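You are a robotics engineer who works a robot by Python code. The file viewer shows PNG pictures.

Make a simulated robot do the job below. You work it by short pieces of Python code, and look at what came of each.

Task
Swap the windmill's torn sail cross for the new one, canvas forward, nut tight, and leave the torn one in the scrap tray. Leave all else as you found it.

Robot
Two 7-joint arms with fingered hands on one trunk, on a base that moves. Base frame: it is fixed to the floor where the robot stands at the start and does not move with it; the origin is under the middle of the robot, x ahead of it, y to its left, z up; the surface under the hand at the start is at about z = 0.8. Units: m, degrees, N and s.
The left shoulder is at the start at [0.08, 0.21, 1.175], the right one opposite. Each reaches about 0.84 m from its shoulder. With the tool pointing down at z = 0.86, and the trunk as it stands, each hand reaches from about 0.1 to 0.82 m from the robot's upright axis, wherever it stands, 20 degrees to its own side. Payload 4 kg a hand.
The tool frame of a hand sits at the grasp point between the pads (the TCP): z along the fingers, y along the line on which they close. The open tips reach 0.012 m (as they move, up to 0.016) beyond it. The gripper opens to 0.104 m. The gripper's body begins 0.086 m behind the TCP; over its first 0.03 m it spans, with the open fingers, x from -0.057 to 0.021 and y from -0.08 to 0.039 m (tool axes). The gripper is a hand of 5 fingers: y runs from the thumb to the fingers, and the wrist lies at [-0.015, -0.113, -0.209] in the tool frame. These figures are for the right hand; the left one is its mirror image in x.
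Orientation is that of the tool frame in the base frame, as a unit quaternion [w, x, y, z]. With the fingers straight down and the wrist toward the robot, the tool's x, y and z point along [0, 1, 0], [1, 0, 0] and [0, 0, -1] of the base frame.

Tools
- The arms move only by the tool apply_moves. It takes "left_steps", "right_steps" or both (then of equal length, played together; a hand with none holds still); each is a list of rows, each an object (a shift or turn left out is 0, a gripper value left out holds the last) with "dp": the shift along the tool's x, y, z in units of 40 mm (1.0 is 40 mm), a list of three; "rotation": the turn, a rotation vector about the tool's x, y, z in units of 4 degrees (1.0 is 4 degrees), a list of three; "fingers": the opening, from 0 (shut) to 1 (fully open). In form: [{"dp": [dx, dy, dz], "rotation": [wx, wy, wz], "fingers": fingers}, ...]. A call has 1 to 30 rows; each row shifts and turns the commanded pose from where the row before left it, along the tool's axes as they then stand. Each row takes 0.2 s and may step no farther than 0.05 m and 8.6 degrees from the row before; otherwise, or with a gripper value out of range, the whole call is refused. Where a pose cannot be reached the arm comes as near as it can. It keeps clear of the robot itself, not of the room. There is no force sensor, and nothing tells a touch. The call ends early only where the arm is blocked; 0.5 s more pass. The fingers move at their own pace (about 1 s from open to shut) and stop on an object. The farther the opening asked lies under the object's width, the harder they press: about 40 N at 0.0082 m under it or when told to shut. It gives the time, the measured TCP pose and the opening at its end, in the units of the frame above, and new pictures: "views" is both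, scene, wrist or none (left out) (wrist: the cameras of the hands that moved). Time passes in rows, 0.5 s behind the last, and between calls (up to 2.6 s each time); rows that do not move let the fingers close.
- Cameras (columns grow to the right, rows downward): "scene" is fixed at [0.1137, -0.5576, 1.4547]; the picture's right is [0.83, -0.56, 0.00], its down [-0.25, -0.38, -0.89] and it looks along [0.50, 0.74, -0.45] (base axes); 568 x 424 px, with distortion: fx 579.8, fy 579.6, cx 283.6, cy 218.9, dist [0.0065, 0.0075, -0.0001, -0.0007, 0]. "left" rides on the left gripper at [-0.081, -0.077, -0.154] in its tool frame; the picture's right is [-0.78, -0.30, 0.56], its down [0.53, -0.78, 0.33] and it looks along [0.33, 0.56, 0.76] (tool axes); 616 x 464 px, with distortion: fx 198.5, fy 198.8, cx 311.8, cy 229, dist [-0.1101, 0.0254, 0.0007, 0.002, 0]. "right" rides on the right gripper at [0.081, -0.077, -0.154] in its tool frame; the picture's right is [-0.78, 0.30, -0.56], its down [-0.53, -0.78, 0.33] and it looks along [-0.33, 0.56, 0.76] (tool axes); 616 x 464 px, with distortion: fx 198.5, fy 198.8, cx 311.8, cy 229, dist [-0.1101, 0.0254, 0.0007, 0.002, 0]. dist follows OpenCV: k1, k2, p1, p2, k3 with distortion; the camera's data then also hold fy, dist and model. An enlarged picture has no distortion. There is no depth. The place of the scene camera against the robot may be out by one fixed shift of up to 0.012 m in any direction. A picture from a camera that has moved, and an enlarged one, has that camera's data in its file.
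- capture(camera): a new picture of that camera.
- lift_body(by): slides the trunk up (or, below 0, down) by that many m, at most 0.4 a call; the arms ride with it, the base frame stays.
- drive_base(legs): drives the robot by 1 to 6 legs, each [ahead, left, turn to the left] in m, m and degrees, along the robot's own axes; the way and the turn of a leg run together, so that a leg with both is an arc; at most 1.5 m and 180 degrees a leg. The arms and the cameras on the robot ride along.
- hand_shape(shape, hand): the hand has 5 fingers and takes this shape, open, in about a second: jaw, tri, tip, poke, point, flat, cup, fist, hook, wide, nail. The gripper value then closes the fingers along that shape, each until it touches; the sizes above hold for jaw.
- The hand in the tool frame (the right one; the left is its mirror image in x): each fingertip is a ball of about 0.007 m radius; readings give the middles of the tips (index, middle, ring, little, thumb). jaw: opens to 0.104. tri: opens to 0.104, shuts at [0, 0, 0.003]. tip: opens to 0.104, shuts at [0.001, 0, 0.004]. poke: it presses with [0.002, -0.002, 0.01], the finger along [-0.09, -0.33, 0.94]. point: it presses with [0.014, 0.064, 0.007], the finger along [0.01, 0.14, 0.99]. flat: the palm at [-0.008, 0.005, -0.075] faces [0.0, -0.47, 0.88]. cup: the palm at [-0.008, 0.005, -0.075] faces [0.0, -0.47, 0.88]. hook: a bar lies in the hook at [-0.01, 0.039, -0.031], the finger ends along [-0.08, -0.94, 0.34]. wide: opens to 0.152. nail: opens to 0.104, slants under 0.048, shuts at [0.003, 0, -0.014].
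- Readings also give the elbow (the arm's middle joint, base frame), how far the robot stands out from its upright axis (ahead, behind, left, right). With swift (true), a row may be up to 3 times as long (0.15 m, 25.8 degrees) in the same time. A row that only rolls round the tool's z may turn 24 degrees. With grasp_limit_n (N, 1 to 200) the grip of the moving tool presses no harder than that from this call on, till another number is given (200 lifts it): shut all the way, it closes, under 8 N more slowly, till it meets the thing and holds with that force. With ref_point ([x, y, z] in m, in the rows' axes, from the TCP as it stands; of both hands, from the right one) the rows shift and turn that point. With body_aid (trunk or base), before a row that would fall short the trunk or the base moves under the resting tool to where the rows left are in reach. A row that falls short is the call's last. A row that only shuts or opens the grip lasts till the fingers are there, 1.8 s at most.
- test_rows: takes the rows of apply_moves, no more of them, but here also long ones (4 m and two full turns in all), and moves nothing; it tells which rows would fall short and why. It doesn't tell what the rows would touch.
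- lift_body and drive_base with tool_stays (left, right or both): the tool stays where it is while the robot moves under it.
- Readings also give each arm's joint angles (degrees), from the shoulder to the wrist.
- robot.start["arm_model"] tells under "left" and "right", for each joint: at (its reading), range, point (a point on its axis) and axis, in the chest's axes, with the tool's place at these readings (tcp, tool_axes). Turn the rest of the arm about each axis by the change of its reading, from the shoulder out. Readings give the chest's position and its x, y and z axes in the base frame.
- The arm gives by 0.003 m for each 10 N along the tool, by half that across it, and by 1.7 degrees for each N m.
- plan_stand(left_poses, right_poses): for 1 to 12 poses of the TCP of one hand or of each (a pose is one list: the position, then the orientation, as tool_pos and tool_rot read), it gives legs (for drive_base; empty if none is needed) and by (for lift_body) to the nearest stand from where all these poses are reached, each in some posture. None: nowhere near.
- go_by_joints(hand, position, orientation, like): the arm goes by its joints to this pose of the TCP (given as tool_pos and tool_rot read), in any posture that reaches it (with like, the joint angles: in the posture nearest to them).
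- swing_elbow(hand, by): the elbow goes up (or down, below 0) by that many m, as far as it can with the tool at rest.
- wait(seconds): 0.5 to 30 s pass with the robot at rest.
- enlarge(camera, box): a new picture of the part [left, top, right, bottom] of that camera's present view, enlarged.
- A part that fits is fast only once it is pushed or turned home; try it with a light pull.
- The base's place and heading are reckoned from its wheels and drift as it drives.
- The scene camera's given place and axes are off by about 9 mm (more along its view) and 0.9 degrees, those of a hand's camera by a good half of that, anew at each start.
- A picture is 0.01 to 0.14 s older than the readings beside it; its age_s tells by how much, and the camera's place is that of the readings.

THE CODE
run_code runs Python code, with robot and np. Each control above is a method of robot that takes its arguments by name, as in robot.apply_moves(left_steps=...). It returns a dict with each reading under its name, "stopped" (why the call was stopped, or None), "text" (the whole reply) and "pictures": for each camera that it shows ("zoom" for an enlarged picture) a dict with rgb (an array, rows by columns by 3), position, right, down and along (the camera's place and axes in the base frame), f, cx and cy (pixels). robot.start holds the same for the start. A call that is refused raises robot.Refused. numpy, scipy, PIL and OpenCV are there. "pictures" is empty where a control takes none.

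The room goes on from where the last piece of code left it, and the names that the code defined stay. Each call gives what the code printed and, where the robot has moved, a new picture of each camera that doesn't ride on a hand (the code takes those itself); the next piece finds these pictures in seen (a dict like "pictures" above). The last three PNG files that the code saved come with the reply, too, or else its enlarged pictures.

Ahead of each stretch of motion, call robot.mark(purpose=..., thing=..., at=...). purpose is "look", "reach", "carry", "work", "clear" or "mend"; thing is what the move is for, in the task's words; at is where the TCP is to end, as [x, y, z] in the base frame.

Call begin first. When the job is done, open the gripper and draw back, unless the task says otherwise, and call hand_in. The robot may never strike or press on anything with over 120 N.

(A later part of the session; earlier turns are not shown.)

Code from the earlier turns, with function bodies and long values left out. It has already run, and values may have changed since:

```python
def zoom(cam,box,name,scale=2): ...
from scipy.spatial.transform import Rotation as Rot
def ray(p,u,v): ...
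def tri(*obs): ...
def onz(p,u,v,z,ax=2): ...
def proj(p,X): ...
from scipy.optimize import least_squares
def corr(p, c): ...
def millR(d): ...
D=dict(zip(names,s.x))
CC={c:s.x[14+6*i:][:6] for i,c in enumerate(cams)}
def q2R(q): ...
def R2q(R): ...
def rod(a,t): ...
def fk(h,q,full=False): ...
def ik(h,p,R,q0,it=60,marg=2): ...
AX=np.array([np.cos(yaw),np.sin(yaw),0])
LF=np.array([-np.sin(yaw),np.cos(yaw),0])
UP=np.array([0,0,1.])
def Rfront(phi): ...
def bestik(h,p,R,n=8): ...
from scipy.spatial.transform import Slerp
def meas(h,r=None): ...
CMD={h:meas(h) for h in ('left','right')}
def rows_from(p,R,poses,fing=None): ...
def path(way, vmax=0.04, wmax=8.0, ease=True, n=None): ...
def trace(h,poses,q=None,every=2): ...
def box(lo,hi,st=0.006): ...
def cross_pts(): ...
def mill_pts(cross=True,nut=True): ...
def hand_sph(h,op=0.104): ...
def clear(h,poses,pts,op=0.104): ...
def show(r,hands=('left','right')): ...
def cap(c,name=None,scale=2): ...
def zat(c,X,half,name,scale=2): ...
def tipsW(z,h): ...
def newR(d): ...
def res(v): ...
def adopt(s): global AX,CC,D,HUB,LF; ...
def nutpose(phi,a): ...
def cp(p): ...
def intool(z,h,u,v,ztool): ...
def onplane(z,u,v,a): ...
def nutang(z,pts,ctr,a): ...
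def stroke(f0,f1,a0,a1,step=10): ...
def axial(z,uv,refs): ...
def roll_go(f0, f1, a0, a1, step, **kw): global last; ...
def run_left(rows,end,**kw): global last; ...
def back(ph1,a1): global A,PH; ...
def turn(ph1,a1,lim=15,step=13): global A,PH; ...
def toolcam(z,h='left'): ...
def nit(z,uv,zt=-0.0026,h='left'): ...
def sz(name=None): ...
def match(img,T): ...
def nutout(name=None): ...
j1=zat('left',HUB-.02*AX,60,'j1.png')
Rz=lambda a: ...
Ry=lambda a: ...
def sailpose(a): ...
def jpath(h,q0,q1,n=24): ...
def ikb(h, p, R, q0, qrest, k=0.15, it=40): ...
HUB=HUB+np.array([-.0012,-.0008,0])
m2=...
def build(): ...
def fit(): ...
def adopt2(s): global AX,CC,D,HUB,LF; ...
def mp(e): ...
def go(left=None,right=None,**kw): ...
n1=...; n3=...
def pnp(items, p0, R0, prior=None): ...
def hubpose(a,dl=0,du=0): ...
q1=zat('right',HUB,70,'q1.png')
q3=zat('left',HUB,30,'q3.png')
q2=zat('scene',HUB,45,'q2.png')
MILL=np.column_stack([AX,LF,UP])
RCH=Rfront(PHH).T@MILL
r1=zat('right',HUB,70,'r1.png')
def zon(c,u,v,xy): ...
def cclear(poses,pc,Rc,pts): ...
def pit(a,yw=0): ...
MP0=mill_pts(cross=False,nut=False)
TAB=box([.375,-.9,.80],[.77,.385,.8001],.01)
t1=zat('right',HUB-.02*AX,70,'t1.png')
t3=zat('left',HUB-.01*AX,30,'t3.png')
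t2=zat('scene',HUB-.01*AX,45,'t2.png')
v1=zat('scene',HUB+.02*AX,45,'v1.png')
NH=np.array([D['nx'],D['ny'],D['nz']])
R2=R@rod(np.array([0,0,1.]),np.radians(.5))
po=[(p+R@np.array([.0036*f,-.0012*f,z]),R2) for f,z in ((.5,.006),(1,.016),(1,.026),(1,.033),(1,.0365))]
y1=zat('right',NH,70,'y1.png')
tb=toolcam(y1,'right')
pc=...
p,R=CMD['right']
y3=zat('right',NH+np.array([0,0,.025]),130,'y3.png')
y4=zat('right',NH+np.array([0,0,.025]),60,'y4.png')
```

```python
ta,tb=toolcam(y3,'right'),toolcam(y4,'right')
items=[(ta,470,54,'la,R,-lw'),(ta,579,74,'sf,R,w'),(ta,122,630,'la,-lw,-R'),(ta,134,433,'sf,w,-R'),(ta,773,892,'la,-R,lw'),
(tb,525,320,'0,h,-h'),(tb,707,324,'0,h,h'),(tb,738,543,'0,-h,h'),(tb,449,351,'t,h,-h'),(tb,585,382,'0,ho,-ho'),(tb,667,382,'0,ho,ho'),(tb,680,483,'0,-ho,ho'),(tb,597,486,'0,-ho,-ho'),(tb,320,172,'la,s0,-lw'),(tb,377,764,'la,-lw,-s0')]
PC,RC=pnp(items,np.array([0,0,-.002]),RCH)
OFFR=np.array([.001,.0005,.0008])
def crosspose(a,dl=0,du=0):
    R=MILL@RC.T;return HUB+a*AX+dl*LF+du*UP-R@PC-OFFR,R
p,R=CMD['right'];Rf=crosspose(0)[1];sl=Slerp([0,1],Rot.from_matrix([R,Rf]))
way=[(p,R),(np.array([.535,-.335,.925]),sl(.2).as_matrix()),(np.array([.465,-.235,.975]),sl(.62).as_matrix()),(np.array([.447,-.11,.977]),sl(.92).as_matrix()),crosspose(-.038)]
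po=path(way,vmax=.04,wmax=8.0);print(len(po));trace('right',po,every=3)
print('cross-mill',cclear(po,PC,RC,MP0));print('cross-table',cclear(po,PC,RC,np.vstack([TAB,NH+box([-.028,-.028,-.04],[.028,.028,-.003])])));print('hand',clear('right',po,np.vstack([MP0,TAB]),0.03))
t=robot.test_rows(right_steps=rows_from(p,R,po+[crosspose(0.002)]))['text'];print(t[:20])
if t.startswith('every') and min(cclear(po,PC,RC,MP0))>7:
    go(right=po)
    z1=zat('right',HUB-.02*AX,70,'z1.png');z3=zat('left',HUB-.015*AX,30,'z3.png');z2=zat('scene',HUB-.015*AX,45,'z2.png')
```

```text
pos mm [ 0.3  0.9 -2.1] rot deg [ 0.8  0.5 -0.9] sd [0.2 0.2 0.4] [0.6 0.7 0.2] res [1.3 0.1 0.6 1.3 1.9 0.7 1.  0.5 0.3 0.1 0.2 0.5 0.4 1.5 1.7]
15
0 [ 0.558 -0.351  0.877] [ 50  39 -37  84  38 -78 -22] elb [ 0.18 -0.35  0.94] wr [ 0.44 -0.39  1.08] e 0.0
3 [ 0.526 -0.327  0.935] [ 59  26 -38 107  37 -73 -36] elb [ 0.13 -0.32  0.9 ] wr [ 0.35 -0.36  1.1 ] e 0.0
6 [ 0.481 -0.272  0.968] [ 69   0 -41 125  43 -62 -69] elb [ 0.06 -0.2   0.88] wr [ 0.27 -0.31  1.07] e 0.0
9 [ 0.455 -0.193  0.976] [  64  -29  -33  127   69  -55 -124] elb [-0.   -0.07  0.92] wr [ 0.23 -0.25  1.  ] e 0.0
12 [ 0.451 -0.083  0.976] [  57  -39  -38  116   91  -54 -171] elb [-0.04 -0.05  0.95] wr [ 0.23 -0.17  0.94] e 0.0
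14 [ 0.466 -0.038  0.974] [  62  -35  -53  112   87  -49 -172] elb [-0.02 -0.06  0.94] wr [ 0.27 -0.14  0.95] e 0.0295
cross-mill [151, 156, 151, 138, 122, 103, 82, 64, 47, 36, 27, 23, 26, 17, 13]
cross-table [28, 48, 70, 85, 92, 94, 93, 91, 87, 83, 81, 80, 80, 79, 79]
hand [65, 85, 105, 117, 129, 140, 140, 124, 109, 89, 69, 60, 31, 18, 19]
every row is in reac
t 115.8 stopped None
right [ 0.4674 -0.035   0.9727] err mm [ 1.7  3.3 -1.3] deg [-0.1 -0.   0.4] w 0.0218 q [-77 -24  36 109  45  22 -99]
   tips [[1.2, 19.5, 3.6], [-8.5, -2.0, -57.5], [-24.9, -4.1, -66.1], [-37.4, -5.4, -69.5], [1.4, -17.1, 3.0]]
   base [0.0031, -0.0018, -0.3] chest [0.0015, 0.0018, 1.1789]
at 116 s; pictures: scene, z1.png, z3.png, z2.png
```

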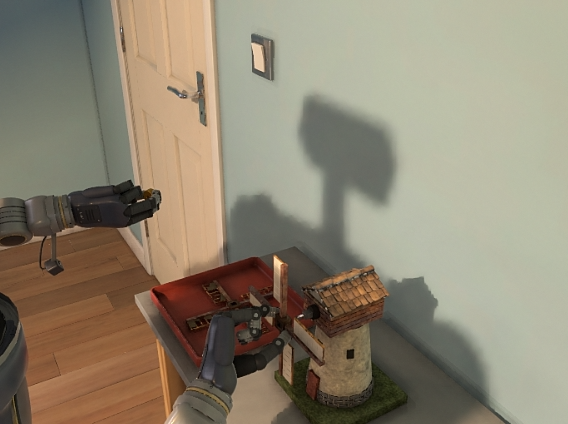

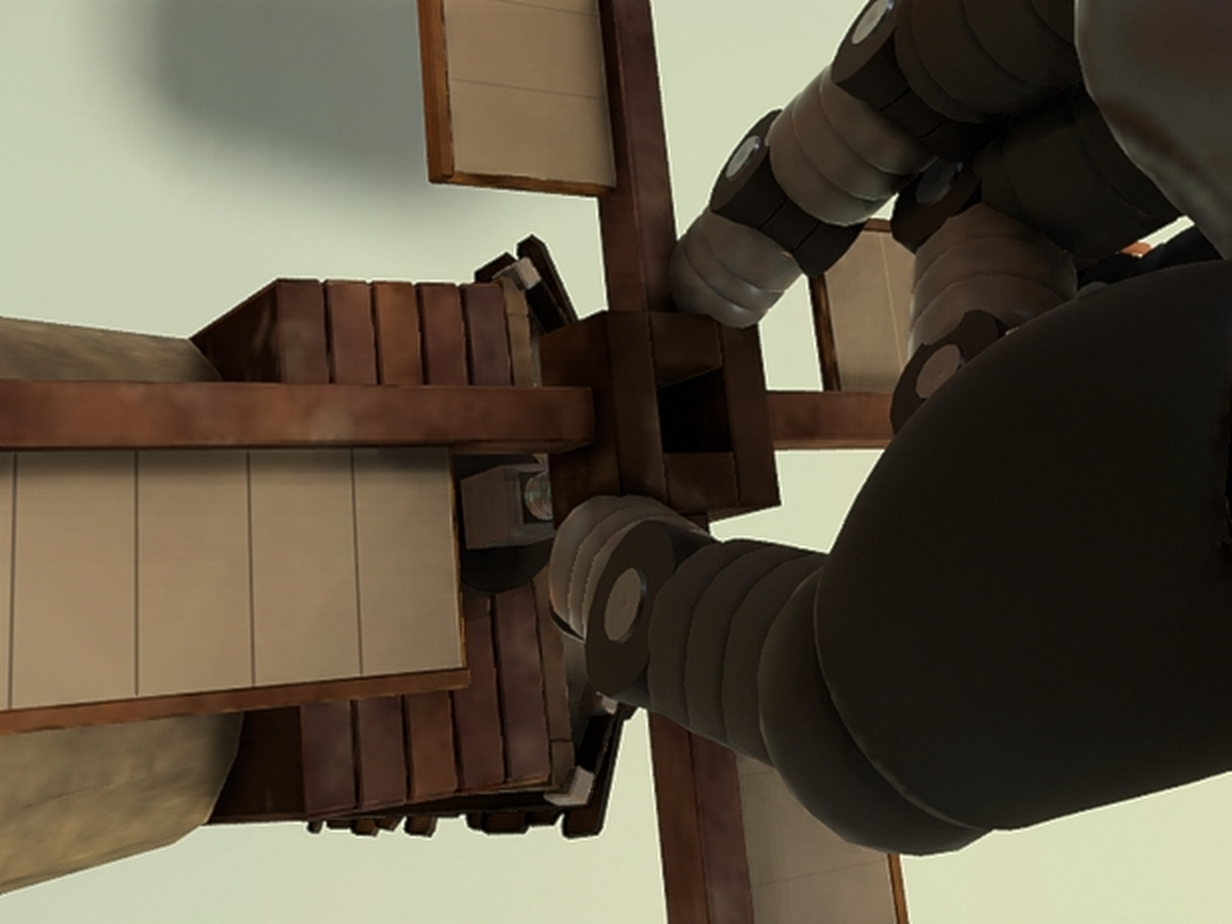

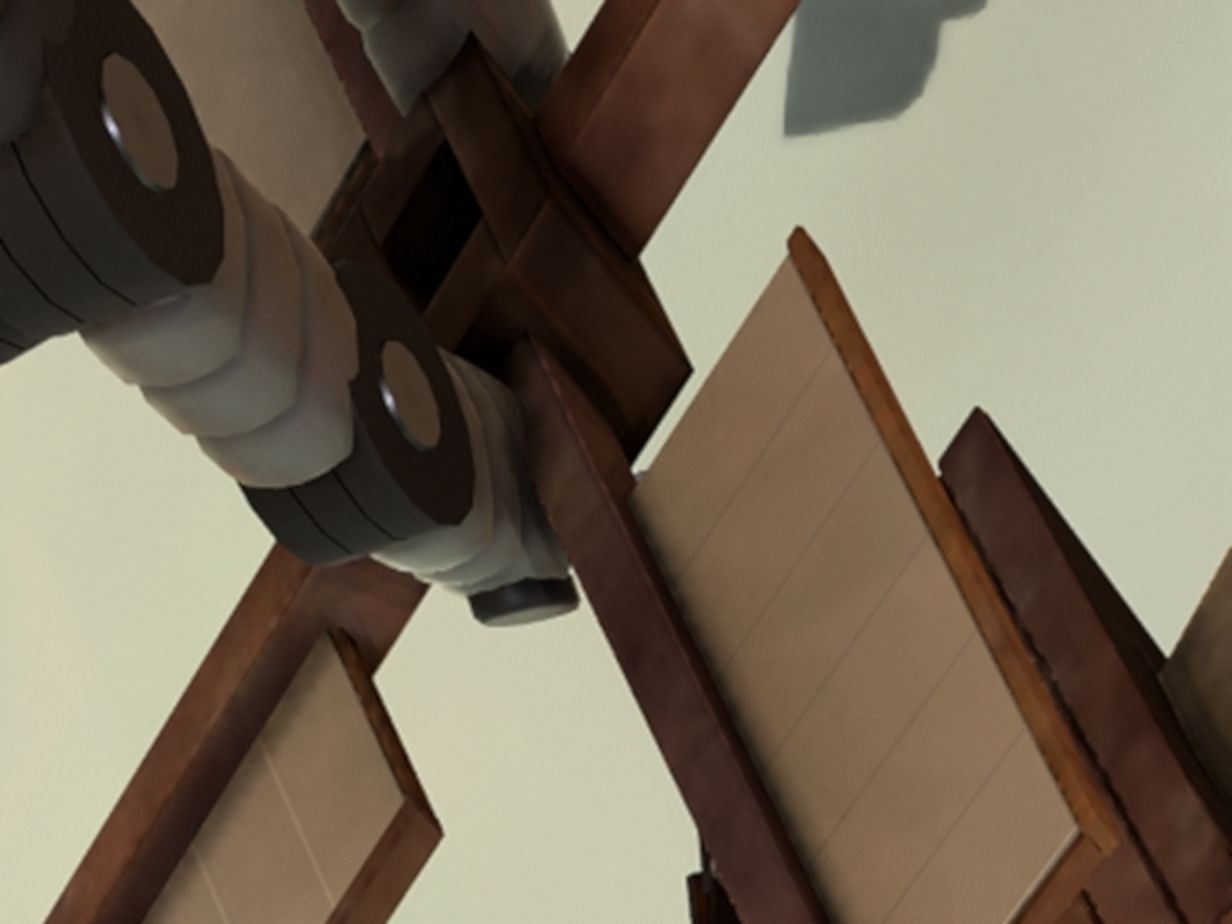

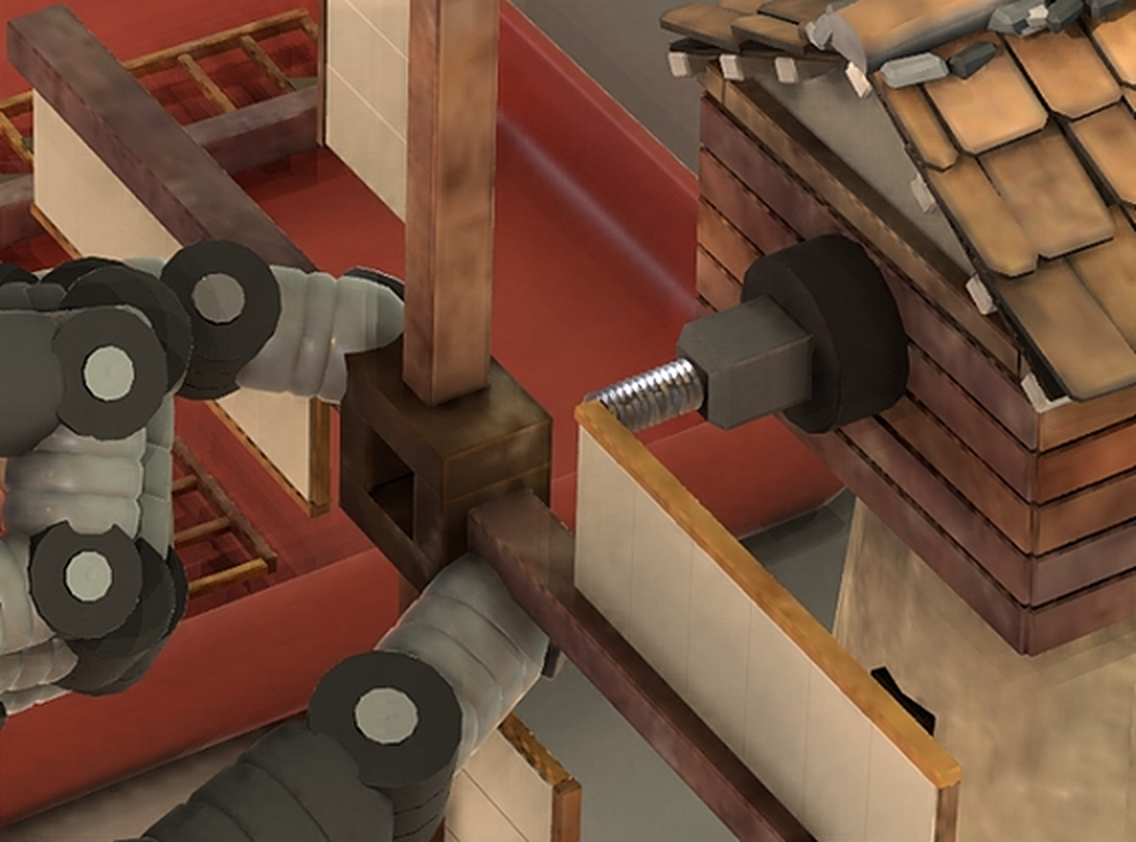

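```python
mobs=[(v1,320,512,'-st,0,0'),(t2,548,431,'-st,0,0'),(q2,475,463,'-st,0,0'),(q3,507,345,'-st,0,0'),(n3,688,101,'-st,0,0'),(q1,688,444,'-st,0,0'),(n1,482,323,'-st,0,0'),(r1,702,445,'-st,0,0'),(m2,611,494,'-st,0,0'),(j1,660,463,'-st,0,0'),
(v1,551,428,'t,-ah,ah'),(v1,549,489,'t,-ah,-ah'),(v1,505,388,'t,ah,ah'),(v1,466,460,'ac,-ah,ah'),(v1,466,523,'ac,-ah,-ah'),(v1,424,419,'ac,ah,ah'),
(z2,812,337,'t,-ah,ah'),(z2,809,398,'t,-ah,-ah'),(z2,767,296,'t,ah,ah'),(z2,726,367,'ac,-ah,ah'),(z2,726,429,'ac,-ah,-ah'),
(z1,459,477,'t,ah,-ah'),(z1,467,548,'t,-ah,-ah'),(z1,506,466,'ac,ah,-ah'),(z1,516,543,'ac,-ah,-ah'),
(z2,1028,655,'ca,-cw,cz'),(v1,772,751,'ca,-cw,cz'),(t2,990,667,'ca,-cw,cz'),(z1,305,815,'ca,-cw,cz'),(z1,277,280,'ca,cw,cz'),(t1,291,265,'ca,cw,cz'),(t1,305,790,'ca,-cw,cz'),(q1,368,240,'ca,cw,cz'),(q1,386,783,'ca,-cw,cz'),(r1,325,225,'ca,cw,cz'),(n1,333,115,'ca,cw,cz'),(z3,978,407,'ca,cw,cz'),(t3,925,358,'ca,cw,cz')]
cobs=[(z1,608,311,'0,h,-h'),(z1,757,321,'0,h,h'),(z1,780,504,'0,-h,h'),(z1,540,337,'t,h,-h'),(z1,723,368,'0,ho,ho'),(z1,734,452,'0,-ho,ho'),(z1,663,452,'0,-ho,-ho'),(z1,431,181,'la,s0,-lw'),(z1,470,686,'la,-lw,-s0'),
(z2,444,459,'0,-h,h'),(z2,551,420,'t,-h,h'),(z2,341,508,'0,h,-h'),(z2,414,474,'0,-ho,ho'),(z2,371,428,'0,ho,ho'),(z2,369,492,'0,ho,-ho'),(z2,413,541,'0,-ho,-ho'),(z2,7,17,'sf,R,w'),(z2,435,405,'sf,-w,h'),(z2,469,512,'sf,-h,w'),(z2,955,778,'la,-R,lw'),(z2,586,406,'la,-s0,lw'),
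(z3,472,32,'0,-h,-h'),(z3,693,371,'t,h,-h'),(z3,552,198,'0,h,-h'),(z3,447,137,'0,-ho,-ho'),(z3,484,217,'0,ho,-ho'),(z3,797,228,'la,s0,-lw'),(z3,1112,848,'la,R,-lw'),(z3,440,832,'la,lw,s0')]
def relfit(mobs,cobs,p0,R0):
    pn=['st','ah','ac','ca','cw','cz'];d0=dict(D,ah=.004,ac=.0025,ca=.026,cw=.04,cz=-.03)
    keys=[]
    def key(p): return 'scene' if p['cam']=='scene' else (p['cam'],tuple(np.round(p['position'],4)))
    for o in mobs+cobs:
        if key(o[0]) not in keys: keys.append(key(o[0]))
    def f(v):
        d=dict(d0,**dict(zip(pn,v[6:12])));E=v[12:].reshape(-1,6);r=[];cache={}
        Rc=Rot.from_rotvec(v[3:6]).as_matrix()@R0
        for L,isx in ((mobs,0),(cobs,1)):
            for p,u,w,e in L:
                if id(p) not in cache: cache[id(p)]=corr(p,CC[p['cam']]+E[keys.index(key(p))])
                x=np.array(eval(e,{},d),float)
                if isx: x=p0+v[:3]+Rc@x
                sg=np.hypot(2,(.0005 if ('la' in e and isx) else .0002)*p['f']*p['scale']/np.linalg.norm(HUB-p['position']))
                r+=list((proj(cache[id(p)],HUB+MILL@x)-[u,w])/sg)
        return np.r_[r,(E/np.array([.0008]*3+[.002]*3)).ravel(),(v[6]-D['st'])/.0003]
    s=least_squares(f,np.r_[np.zeros(6),[d0[k] for k in pn],np.zeros(6*len(keys))],loss='soft_l1',x_scale=.01)
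    sd=np.sqrt(np.diag(np.linalg.inv(s.jac.T@s.jac)));P=p0+s.x[:3];Rc=Rot.from_rotvec(s.x[3:6]).as_matrix()@R0
    print('front centre (a,l,u) mm',(P*1000).round(1),'back',((P+Rc@np.array([D['t'],0,0]))*1000).round(1),'rot deg',np.degrees(s.x[3:6]).round(1),'sd',(sd[:3]*1000).round(1),np.degrees(sd[3:6]).round(1),dict(zip(pn,(s.x[6:12]*1000).round(1).tolist())))
    e=np.hypot(*s.fun[:2*len(mobs+cobs)].reshape(-1,2).T);print(e.round(1))
    return P,Rc
Pm,Rm=relfit(mobs,cobs,np.array([-.038,0,0]),np.eye(3))
p,R=meas('right');print('by readings',MILL.T@(p+R@PC-HUB)*1000)
```

```text
front centre (a,l,u) mm [-36.3   3.8  -1.6] back [-22.3   3.9  -1.9] rot deg [1.7 1.2 0.2] sd [0.2 0.2 0.2] [0.2 0.5 0.3] {'st': 13.2, 'ah': 4.4, 'ac': 2.6, 'ca': 23.6, 'cw': 34.2, 'cz': -24.7}
[  2.    1.4   1.3   0.2   0.2   0.4   0.1   0.4   0.3   0.1   0.2   0.7   1.    0.2   0.7   0.5   0.9   0.3   0.7   0.4   0.1   2.2   0.4   1.2
   3.7   1.8   2.3   1.7   1.3   0.7   0.5   0.6   0.5   0.1   0.3   0.3 226.1   0.3   1.8   1.3   0.9   0.6   0.4   0.4   0.2   1.7   0.8   1.1
   1.4   1.3   1.2   1.8   0.1   0.4   2.1   1.9   0.7   1.1   0.5   6.9   0.7   0.3   0.5   0.6   4.4   2.5   2.4]
by readings [-37.4614   2.7876  -2.0952]
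at 116 s; pictures: none, as the robot has not moved
```

```python
p,R=CMD['right'];dR=MILL@Rm.T@MILL.T
R2=dR@R;hub_now=p+R@PC
def cpose(a,f=1.): 
    Rr=Slerp([0,1],Rot.from_matrix([R,R2]))(f).as_matrix()
    return hub_now+MILL@np.array([a-Pm[0],-Pm[1]*f,-Pm[2]*f])-Rr@PC,Rr
po=[cpose(-.0355,.5),cpose(-.034),cpose(-.032),cpose(-.028),cpose(-.023),cpose(-.019)]
go(right=po)
A1=zat('right',HUB-.01*AX,60,'A1.png');A3=zat('left',HUB-.005*AX,30,'A3.png');A2=zat('scene',HUB,40,'A2.png')
```

```text
t 117.5 stopped None
right [ 0.4792 -0.0414  0.9784] err mm [-3.5  1.6  2.7] deg [ 0.2 -0.3  0.6] w 0.0223 q [-81 -24  42 108  42  21 -95]
   tips [[1.4, 18.1, 3.9], [-8.5, -2.0, -57.5], [-24.9, -4.1, -66.1], [-37.4, -5.4, -69.5], [0.4, -17.1, 3.3]]
   base [0.0029, -0.0018, -0.3] chest [0.0005, 0.0003, 1.179]
at 117 s; pictures: scene, A1.png, A3.png, A2.png
```

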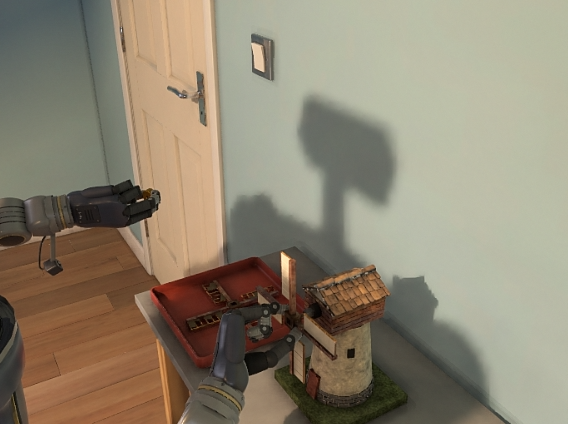

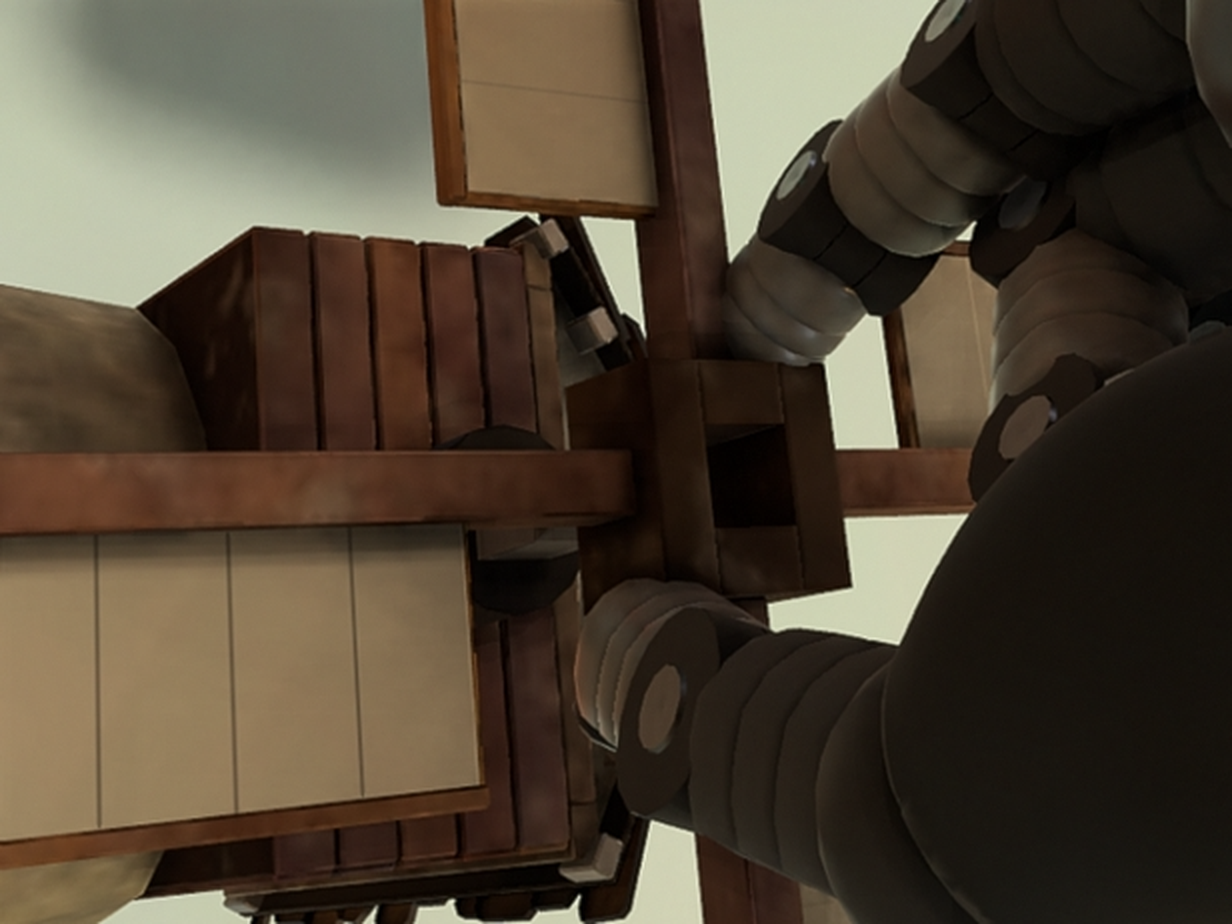

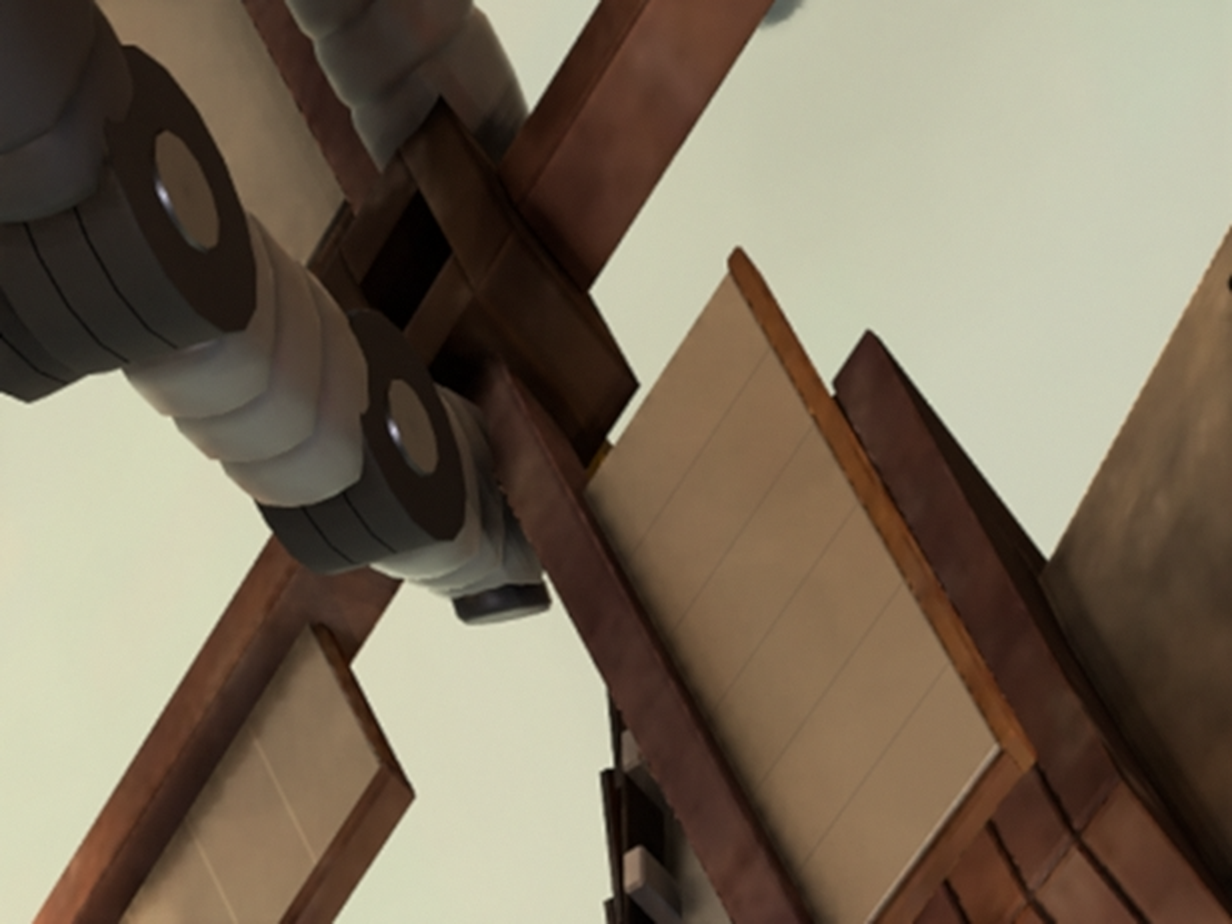

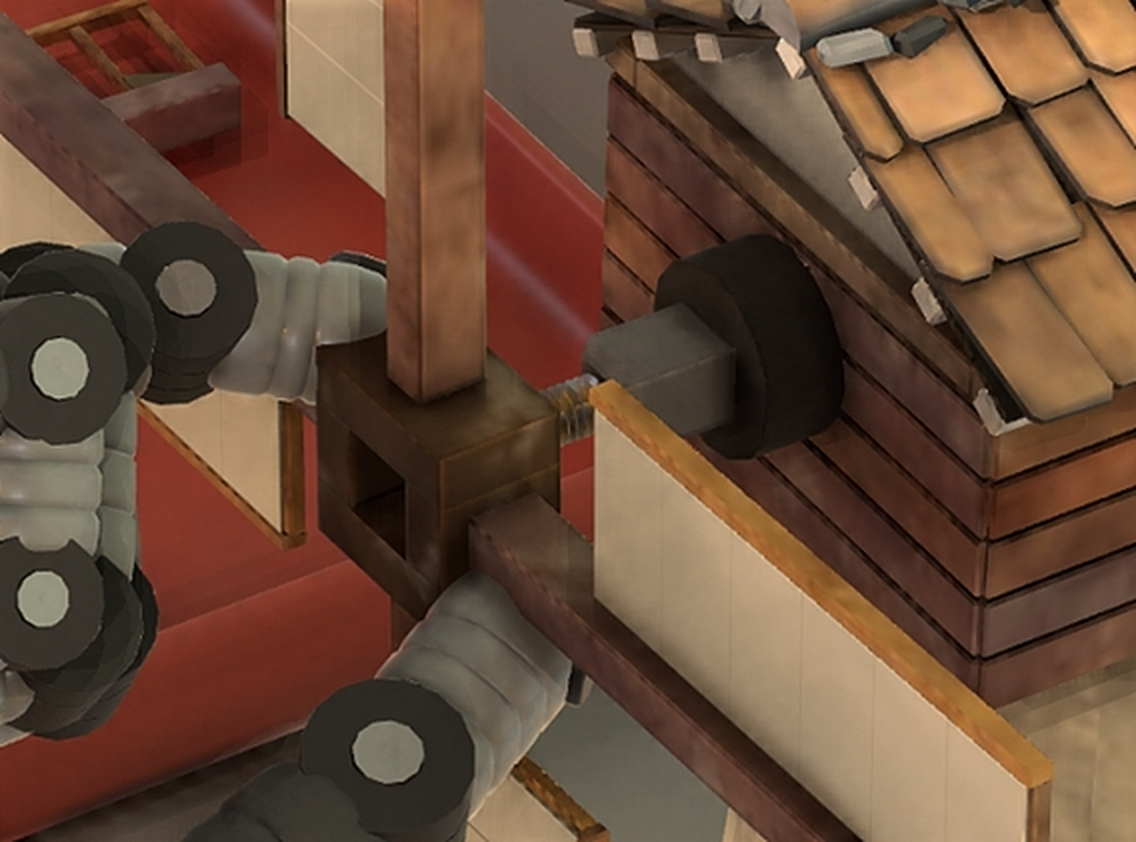

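```python
mobs=[o for o in mobs if not(o[0] is z2 and False) and not (o[0] is n1 and 'ca' in o[3]) ]
d_=dict(D,ah=.0044,ac=.0026,ca=.0236,cw=.0342,cz=-.0247)
def dmm(z,uv,e,ref,ruv):
    X=HUB+MILL@np.array(eval(e,{},d_));k=np.linalg.norm(X-z['position'])*1000/2
    return ((np.array(uv)-proj(cp(z),X))*k/z['f']-(np.array(ruv)-proj(cp(ref),X))*k/ref['f']).round(1)
print('mill shift in scene view (mm):',dmm(A2,(735,350),'t,-ah,ah',z2,(812,337)),dmm(A2,(979,709),'ca,-cw,cz',z2,(1028,655)),'left view',dmm(A3,(870,330),'ca,cw,cz',z3,(978,407)))
mA=[(A2,735,350,'t,-ah,ah'),(A2,732,419,'t,-ah,-ah'),(A2,683,303,'t,ah,ah'),(A2,979,709,'ca,-cw,cz'),(A3,870,330,'ca,cw,cz'),(A1,251,228,'ca,cw,cz'),(A1,276,880,'ca,-cw,cz'),(A1,479,559,'t,-ah,-ah')]
cA=[(A1,649,357,'0,h,-h'),(A1,825,364,'0,h,h'),(A1,851,586,'0,-h,h'),(A1,565,387,'t,h,-h'),(A1,785,423,'0,ho,ho'),(A1,798,525,'0,-ho,ho'),(A1,715,528,'0,-ho,-ho'),(A1,441,204,'la,s0,-lw'),(A1,488,807,'la,-lw,-s0'),
(A2,441,461,'0,-h,h'),(A2,560,416,'t,-h,h'),(A2,320,526,'0,h,-h'),(A2,406,480,'0,-ho,ho'),(A2,353,430,'0,ho,ho'),(A2,353,510,'0,ho,-ho'),(A2,406,561,'0,-ho,-ho'),(A2,423,404,'sf,-w,h'),(A2,471,521,'sf,-h,w'),(A2,1046,778,'la,-R,lw'),(A2,601,389,'la,-s0,lw'),
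(A3,440,95,'0,-h,-h'),(A3,638,385,'t,h,-h'),(A3,514,232,'0,h,-h'),(A3,418,188,'0,-ho,-ho'),(A3,452,249,'0,ho,-ho'),(A3,737,247,'la,s0,-lw'),(A3,1033,762,'la,R,-lw'),(A3,412,795,'la,lw,s0')]
Pm,Rm=relfit(mobs+mA,cA,np.array([-.022,0,0]),np.eye(3))
```

```text
mill shift in scene view (mm): [ 1.7 -1.8] [ 1.6 -1.9] left view [0.2 1. ]
front centre (a,l,u) mm [-25.   -3.1   2.9] back [-11.1  -2.8   2.7] rot deg [-0.8  0.8  1.2] sd [0.2 0.2 0.2] [0.2 0.4 0.3] {'st': 13.3, 'ah': 4.4, 'ac': 2.2, 'ca': 23.6, 'cw': 34.1, 'cz': -24.7}
[  2.1   1.4   0.8   0.2   0.2   0.5   0.4   0.6   0.3   0.1   1.1   1.    2.2   0.2   0.7   0.4   1.3   1.3   1.9   0.4   0.2   1.7   0.2   1.
   4.1   1.2   1.4   1.    0.8   0.2   0.5   0.7   0.6   0.3   0.4   0.3   0.3   7.3   7.4   6.8   9.3 205.9   0.9   0.7   0.5   1.4   0.4   1.
   0.5   0.3   0.5   0.7   1.2   0.3   0.6   1.    0.2   0.7   0.8   0.5   0.3   0.9   1.1   2.2   0.6   6.3   0.9   0.3   0.4   2.1   3.9   1.3
   1.7]
at 117 s; pictures: none, as the robot has not moved
```

```python
robot.mark(purpose='mend',thing='new sail cross',at=(HUB-.028*AX).tolist())
p,R=CMD['right']
po=[(p+MILL@np.array(d)*.001,R) for d in ((-3,0,0),(-6,0,-.3),(-9,1,-.6),(-10.5,2.2,-.8))]
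go(right=po)
B1=zat('right',HUB-.01*AX,60,'B1.png');B3=zat('left',HUB-.005*AX,30,'B3.png');B2=zat('scene',HUB,40,'B2.png')
```

```text
t 118.7 stopped None
right [ 0.4745 -0.0412  0.974 ] err mm [ 2.1 -0.9 -0.9] deg [ 0.2 -0.1  0.3] w 0.0227 q [-79 -25  39 109  43  22 -98]
   tips [[1.4, 18.1, 3.9], [-8.5, -2.0, -57.5], [-24.9, -4.1, -66.1], [-37.4, -5.4, -69.5], [1.0, -17.0, 3.8]]
   base [0.0032, -0.0018, -0.3] chest [0.0008, 0.0019, 1.1798]
at 119 s; pictures: scene, B1.png, B3.png, B2.png
```

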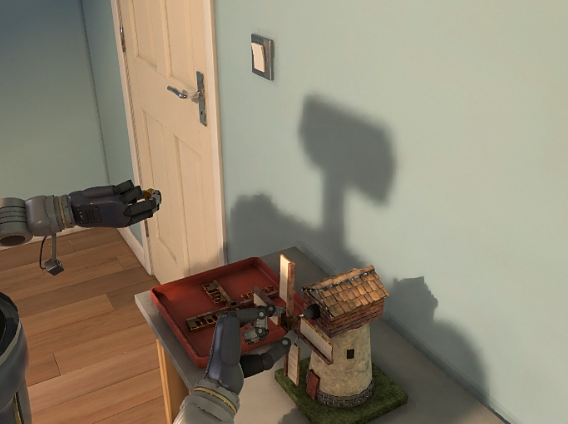

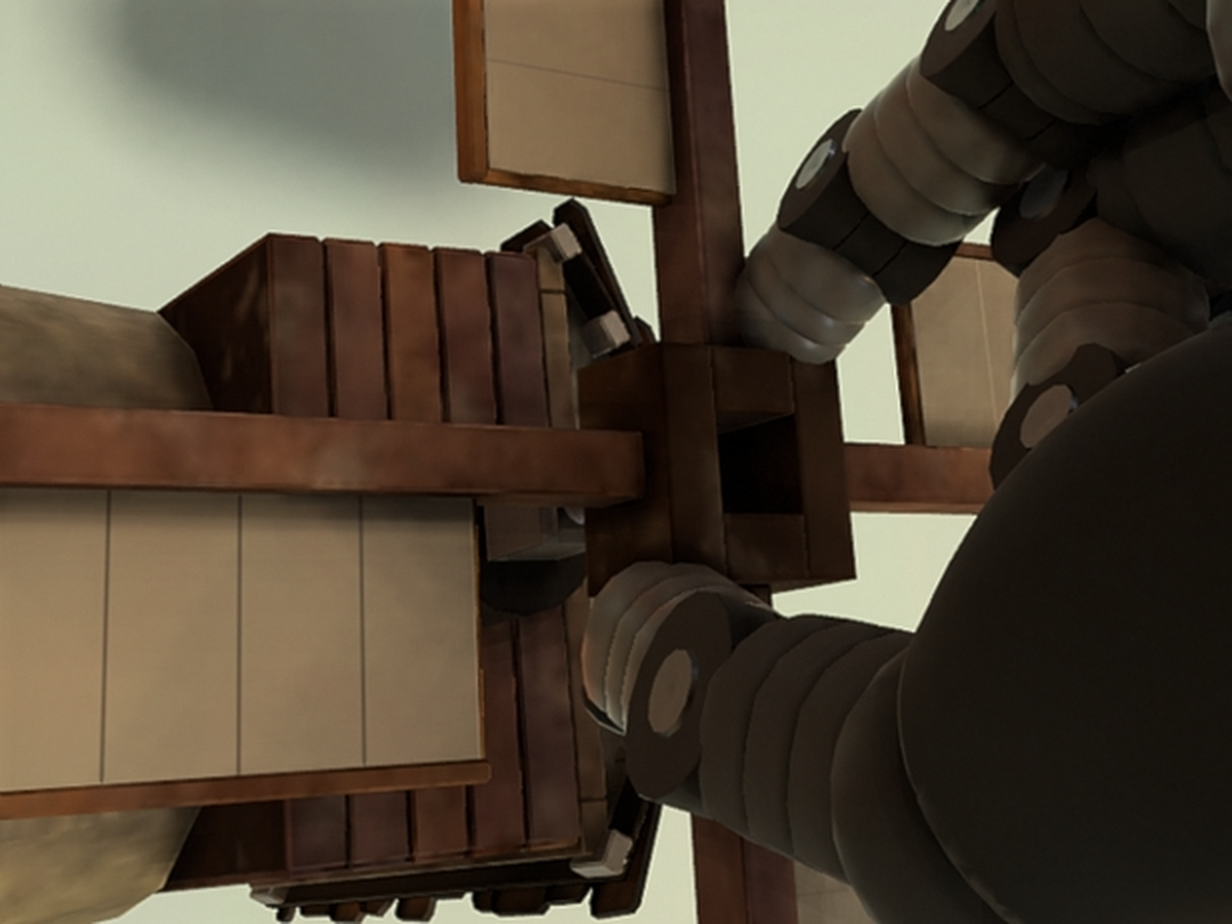

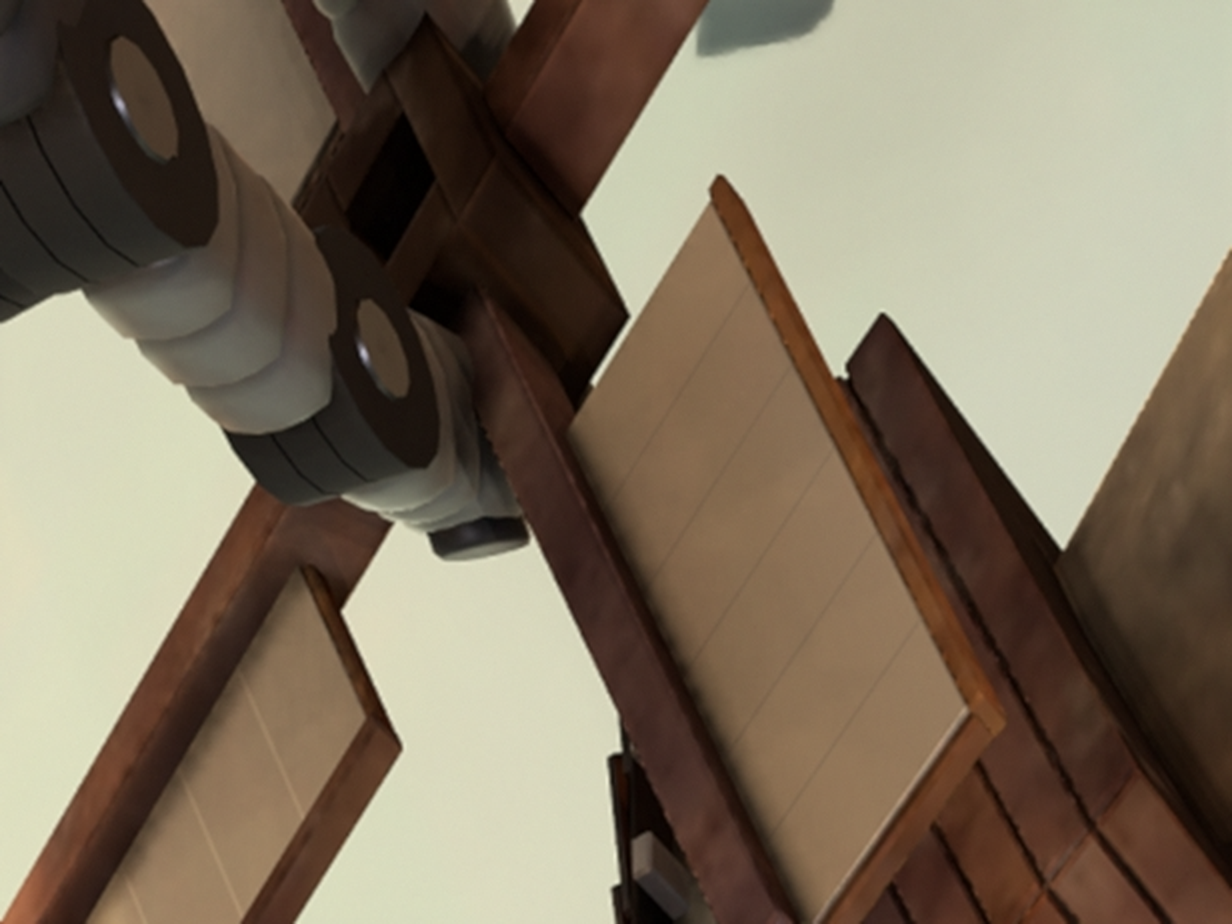

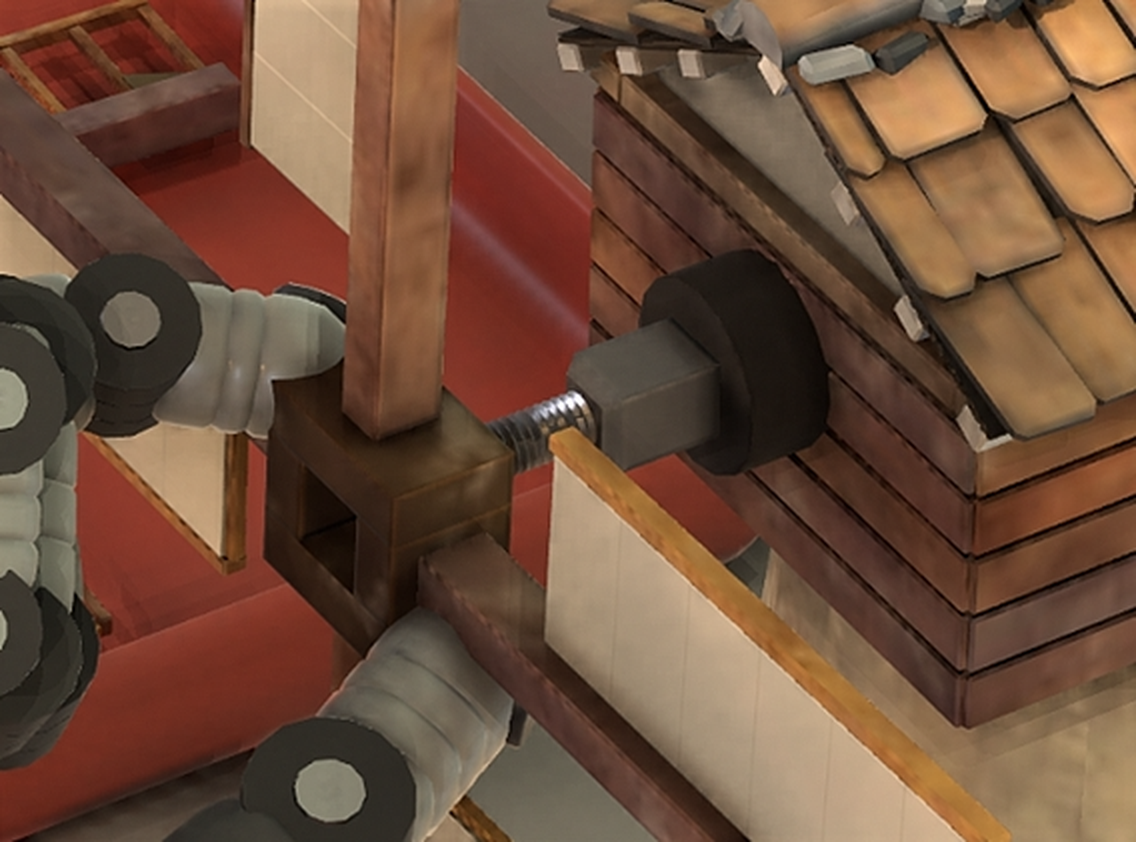

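```python
print('mill shift in scene view (mm):',dmm(B2,(720,366),'t,-ah,ah',z2,(812,337)),dmm(B2,(963,727),'ca,-cw,cz',z2,(1028,655)),'left view',dmm(B3,(884,313),'ca,cw,cz',z3,(978,407)))
mB=[(B2,720,366,'t,-ah,ah'),(B2,717,436,'t,-ah,-ah'),(B2,668,319,'t,ah,ah'),(B2,963,727,'ca,-cw,cz'),(B3,884,313,'ca,cw,cz'),(B1,268,234,'ca,cw,cz'),(B1,288,873,'ca,-cw,cz'),(B1,490,560,'t,-ah,-ah')]
cB=[(B1,661,343,'0,h,-h'),(B1,836,358,'0,h,h'),(B1,856,578,'0,-h,h'),(B1,577,370,'t,h,-h'),(B1,796,414,'0,ho,ho'),(B1,805,514,'0,-ho,ho'),(B1,724,513,'0,-ho,-ho'),(B1,462,180,'la,s0,-lw'),(B1,489,780,'la,-lw,-s0'),
(B2,393,497,'0,-h,h'),(B2,513,453,'t,-h,h'),(B2,265,557,'0,h,-h'),(B2,358,515,'0,-ho,ho'),(B2,305,461,'0,ho,ho'),(B2,302,540,'0,ho,-ho'),(B2,354,597,'0,-ho,-ho'),(B2,378,441,'sf,-w,h'),(B2,421,560,'sf,-h,w'),(B2,561,438,'la,-s0,lw'),
(B3,427,13,'0,-h,-h'),(B3,629,317,'t,h,-h'),(B3,498,157,'0,h,-h'),(B3,404,108,'0,-ho,-ho'),(B3,437,177,'0,ho,-ho'),(B3,720,176,'la,s0,-lw'),(B3,1002,724,'la,R,-lw'),(B3,400,745,'la,lw,s0')]
Pm,Rm=relfit(mobs+mB,cB,np.array([-.03,0,0]),np.eye(3))
p,R=meas('right');print('by readings',MILL.T@(p+R@PC-HUB)*1000)
```

```text
mill shift in scene view (mm): [ 0.2 -0.2] [ 0.  -0.1] left view [ 0.2 -2.3]
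front centre (a,l,u) mm [-30.   -2.3   0.5] back [-16.1  -2.   -0.1] rot deg [1.  2.3 1.3] sd [0.2 0.2 0.2] [0.2 0.5 0.2] {'st': 13.2, 'ah': 4.4, 'ac': 2.5, 'ca': 23.8, 'cw': 34.2, 'cz': -24.7}
[  2.    1.3   1.    0.2   0.2   0.5   0.4   0.5   0.3   0.1   0.2   0.8   1.3   0.1   0.7   0.4   0.8   0.4   1.    0.5   0.1   1.7   0.2   1.3
   4.2   1.2   1.6   1.    0.8   0.1   0.5   0.6   0.5   0.2   0.4   0.3   0.3   0.9   0.6   0.6   1.4 218.1   0.8   0.4   0.    1.2   0.7   0.9
   0.4   0.5   0.4   0.3   1.    0.5   1.2   1.4   0.7   0.5   0.4   0.2   0.9   0.7   1.3   1.2   7.4   1.4   0.6   0.3   1.    4.1   0.6   1.9]
by readings [-30.0308  -3.0005  -0.8649]
at 119 s; pictures: none, as the robot has not moved
```

```python
mB=[o for o in mB if not(o[0] is B1 and o[1]==288)]
robot.mark(purpose='carry',thing='new sail cross',at=(HUB+.002*AX).tolist())
p,R=CMD['right'];R2=MILL@Rot.from_rotvec(np.radians([-.7,-1.8,-1.1])).as_matrix()@MILL.T@R;hub_now=p+R@PC
po=[(hub_now+MILL@np.array(d)*.001-R2@PC,R2) for d in ((0.5,.8,-.3),(2,1.4,-.4),(4,1.4,-.4))]
go(right=po)
C1=zat('right',HUB-.01*AX,60,'C1.png');C3=zat('left',HUB-.005*AX,30,'C3.png');C2=zat('scene',HUB,40,'C2.png')
p,R=meas('right');print('by readings',MILL.T@(p+R@PC-HUB)*1000)
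```

```text
t 119.6 stopped None
right [ 0.4759 -0.0399  0.9751] err mm [-0.5 -0.8  0.5] deg [-0.2  0.2  0.5] w 0.0227 q [-79 -24  40 107  42  23 -99]
   tips [[1.4, 18.1, 3.9], [-8.5, -2.0, -57.5], [-24.9, -4.1, -66.1], [-37.4, -5.4, -69.5], [1.0, -17.0, 3.8]]
   base [0.0031, -0.0018, -0.3] chest [0.0007, 0.0018, 1.1798]
by readings [-28.6905  -1.5883   0.1622]
at 120 s; pictures: scene, C1.png, C3.png, C2.png
```

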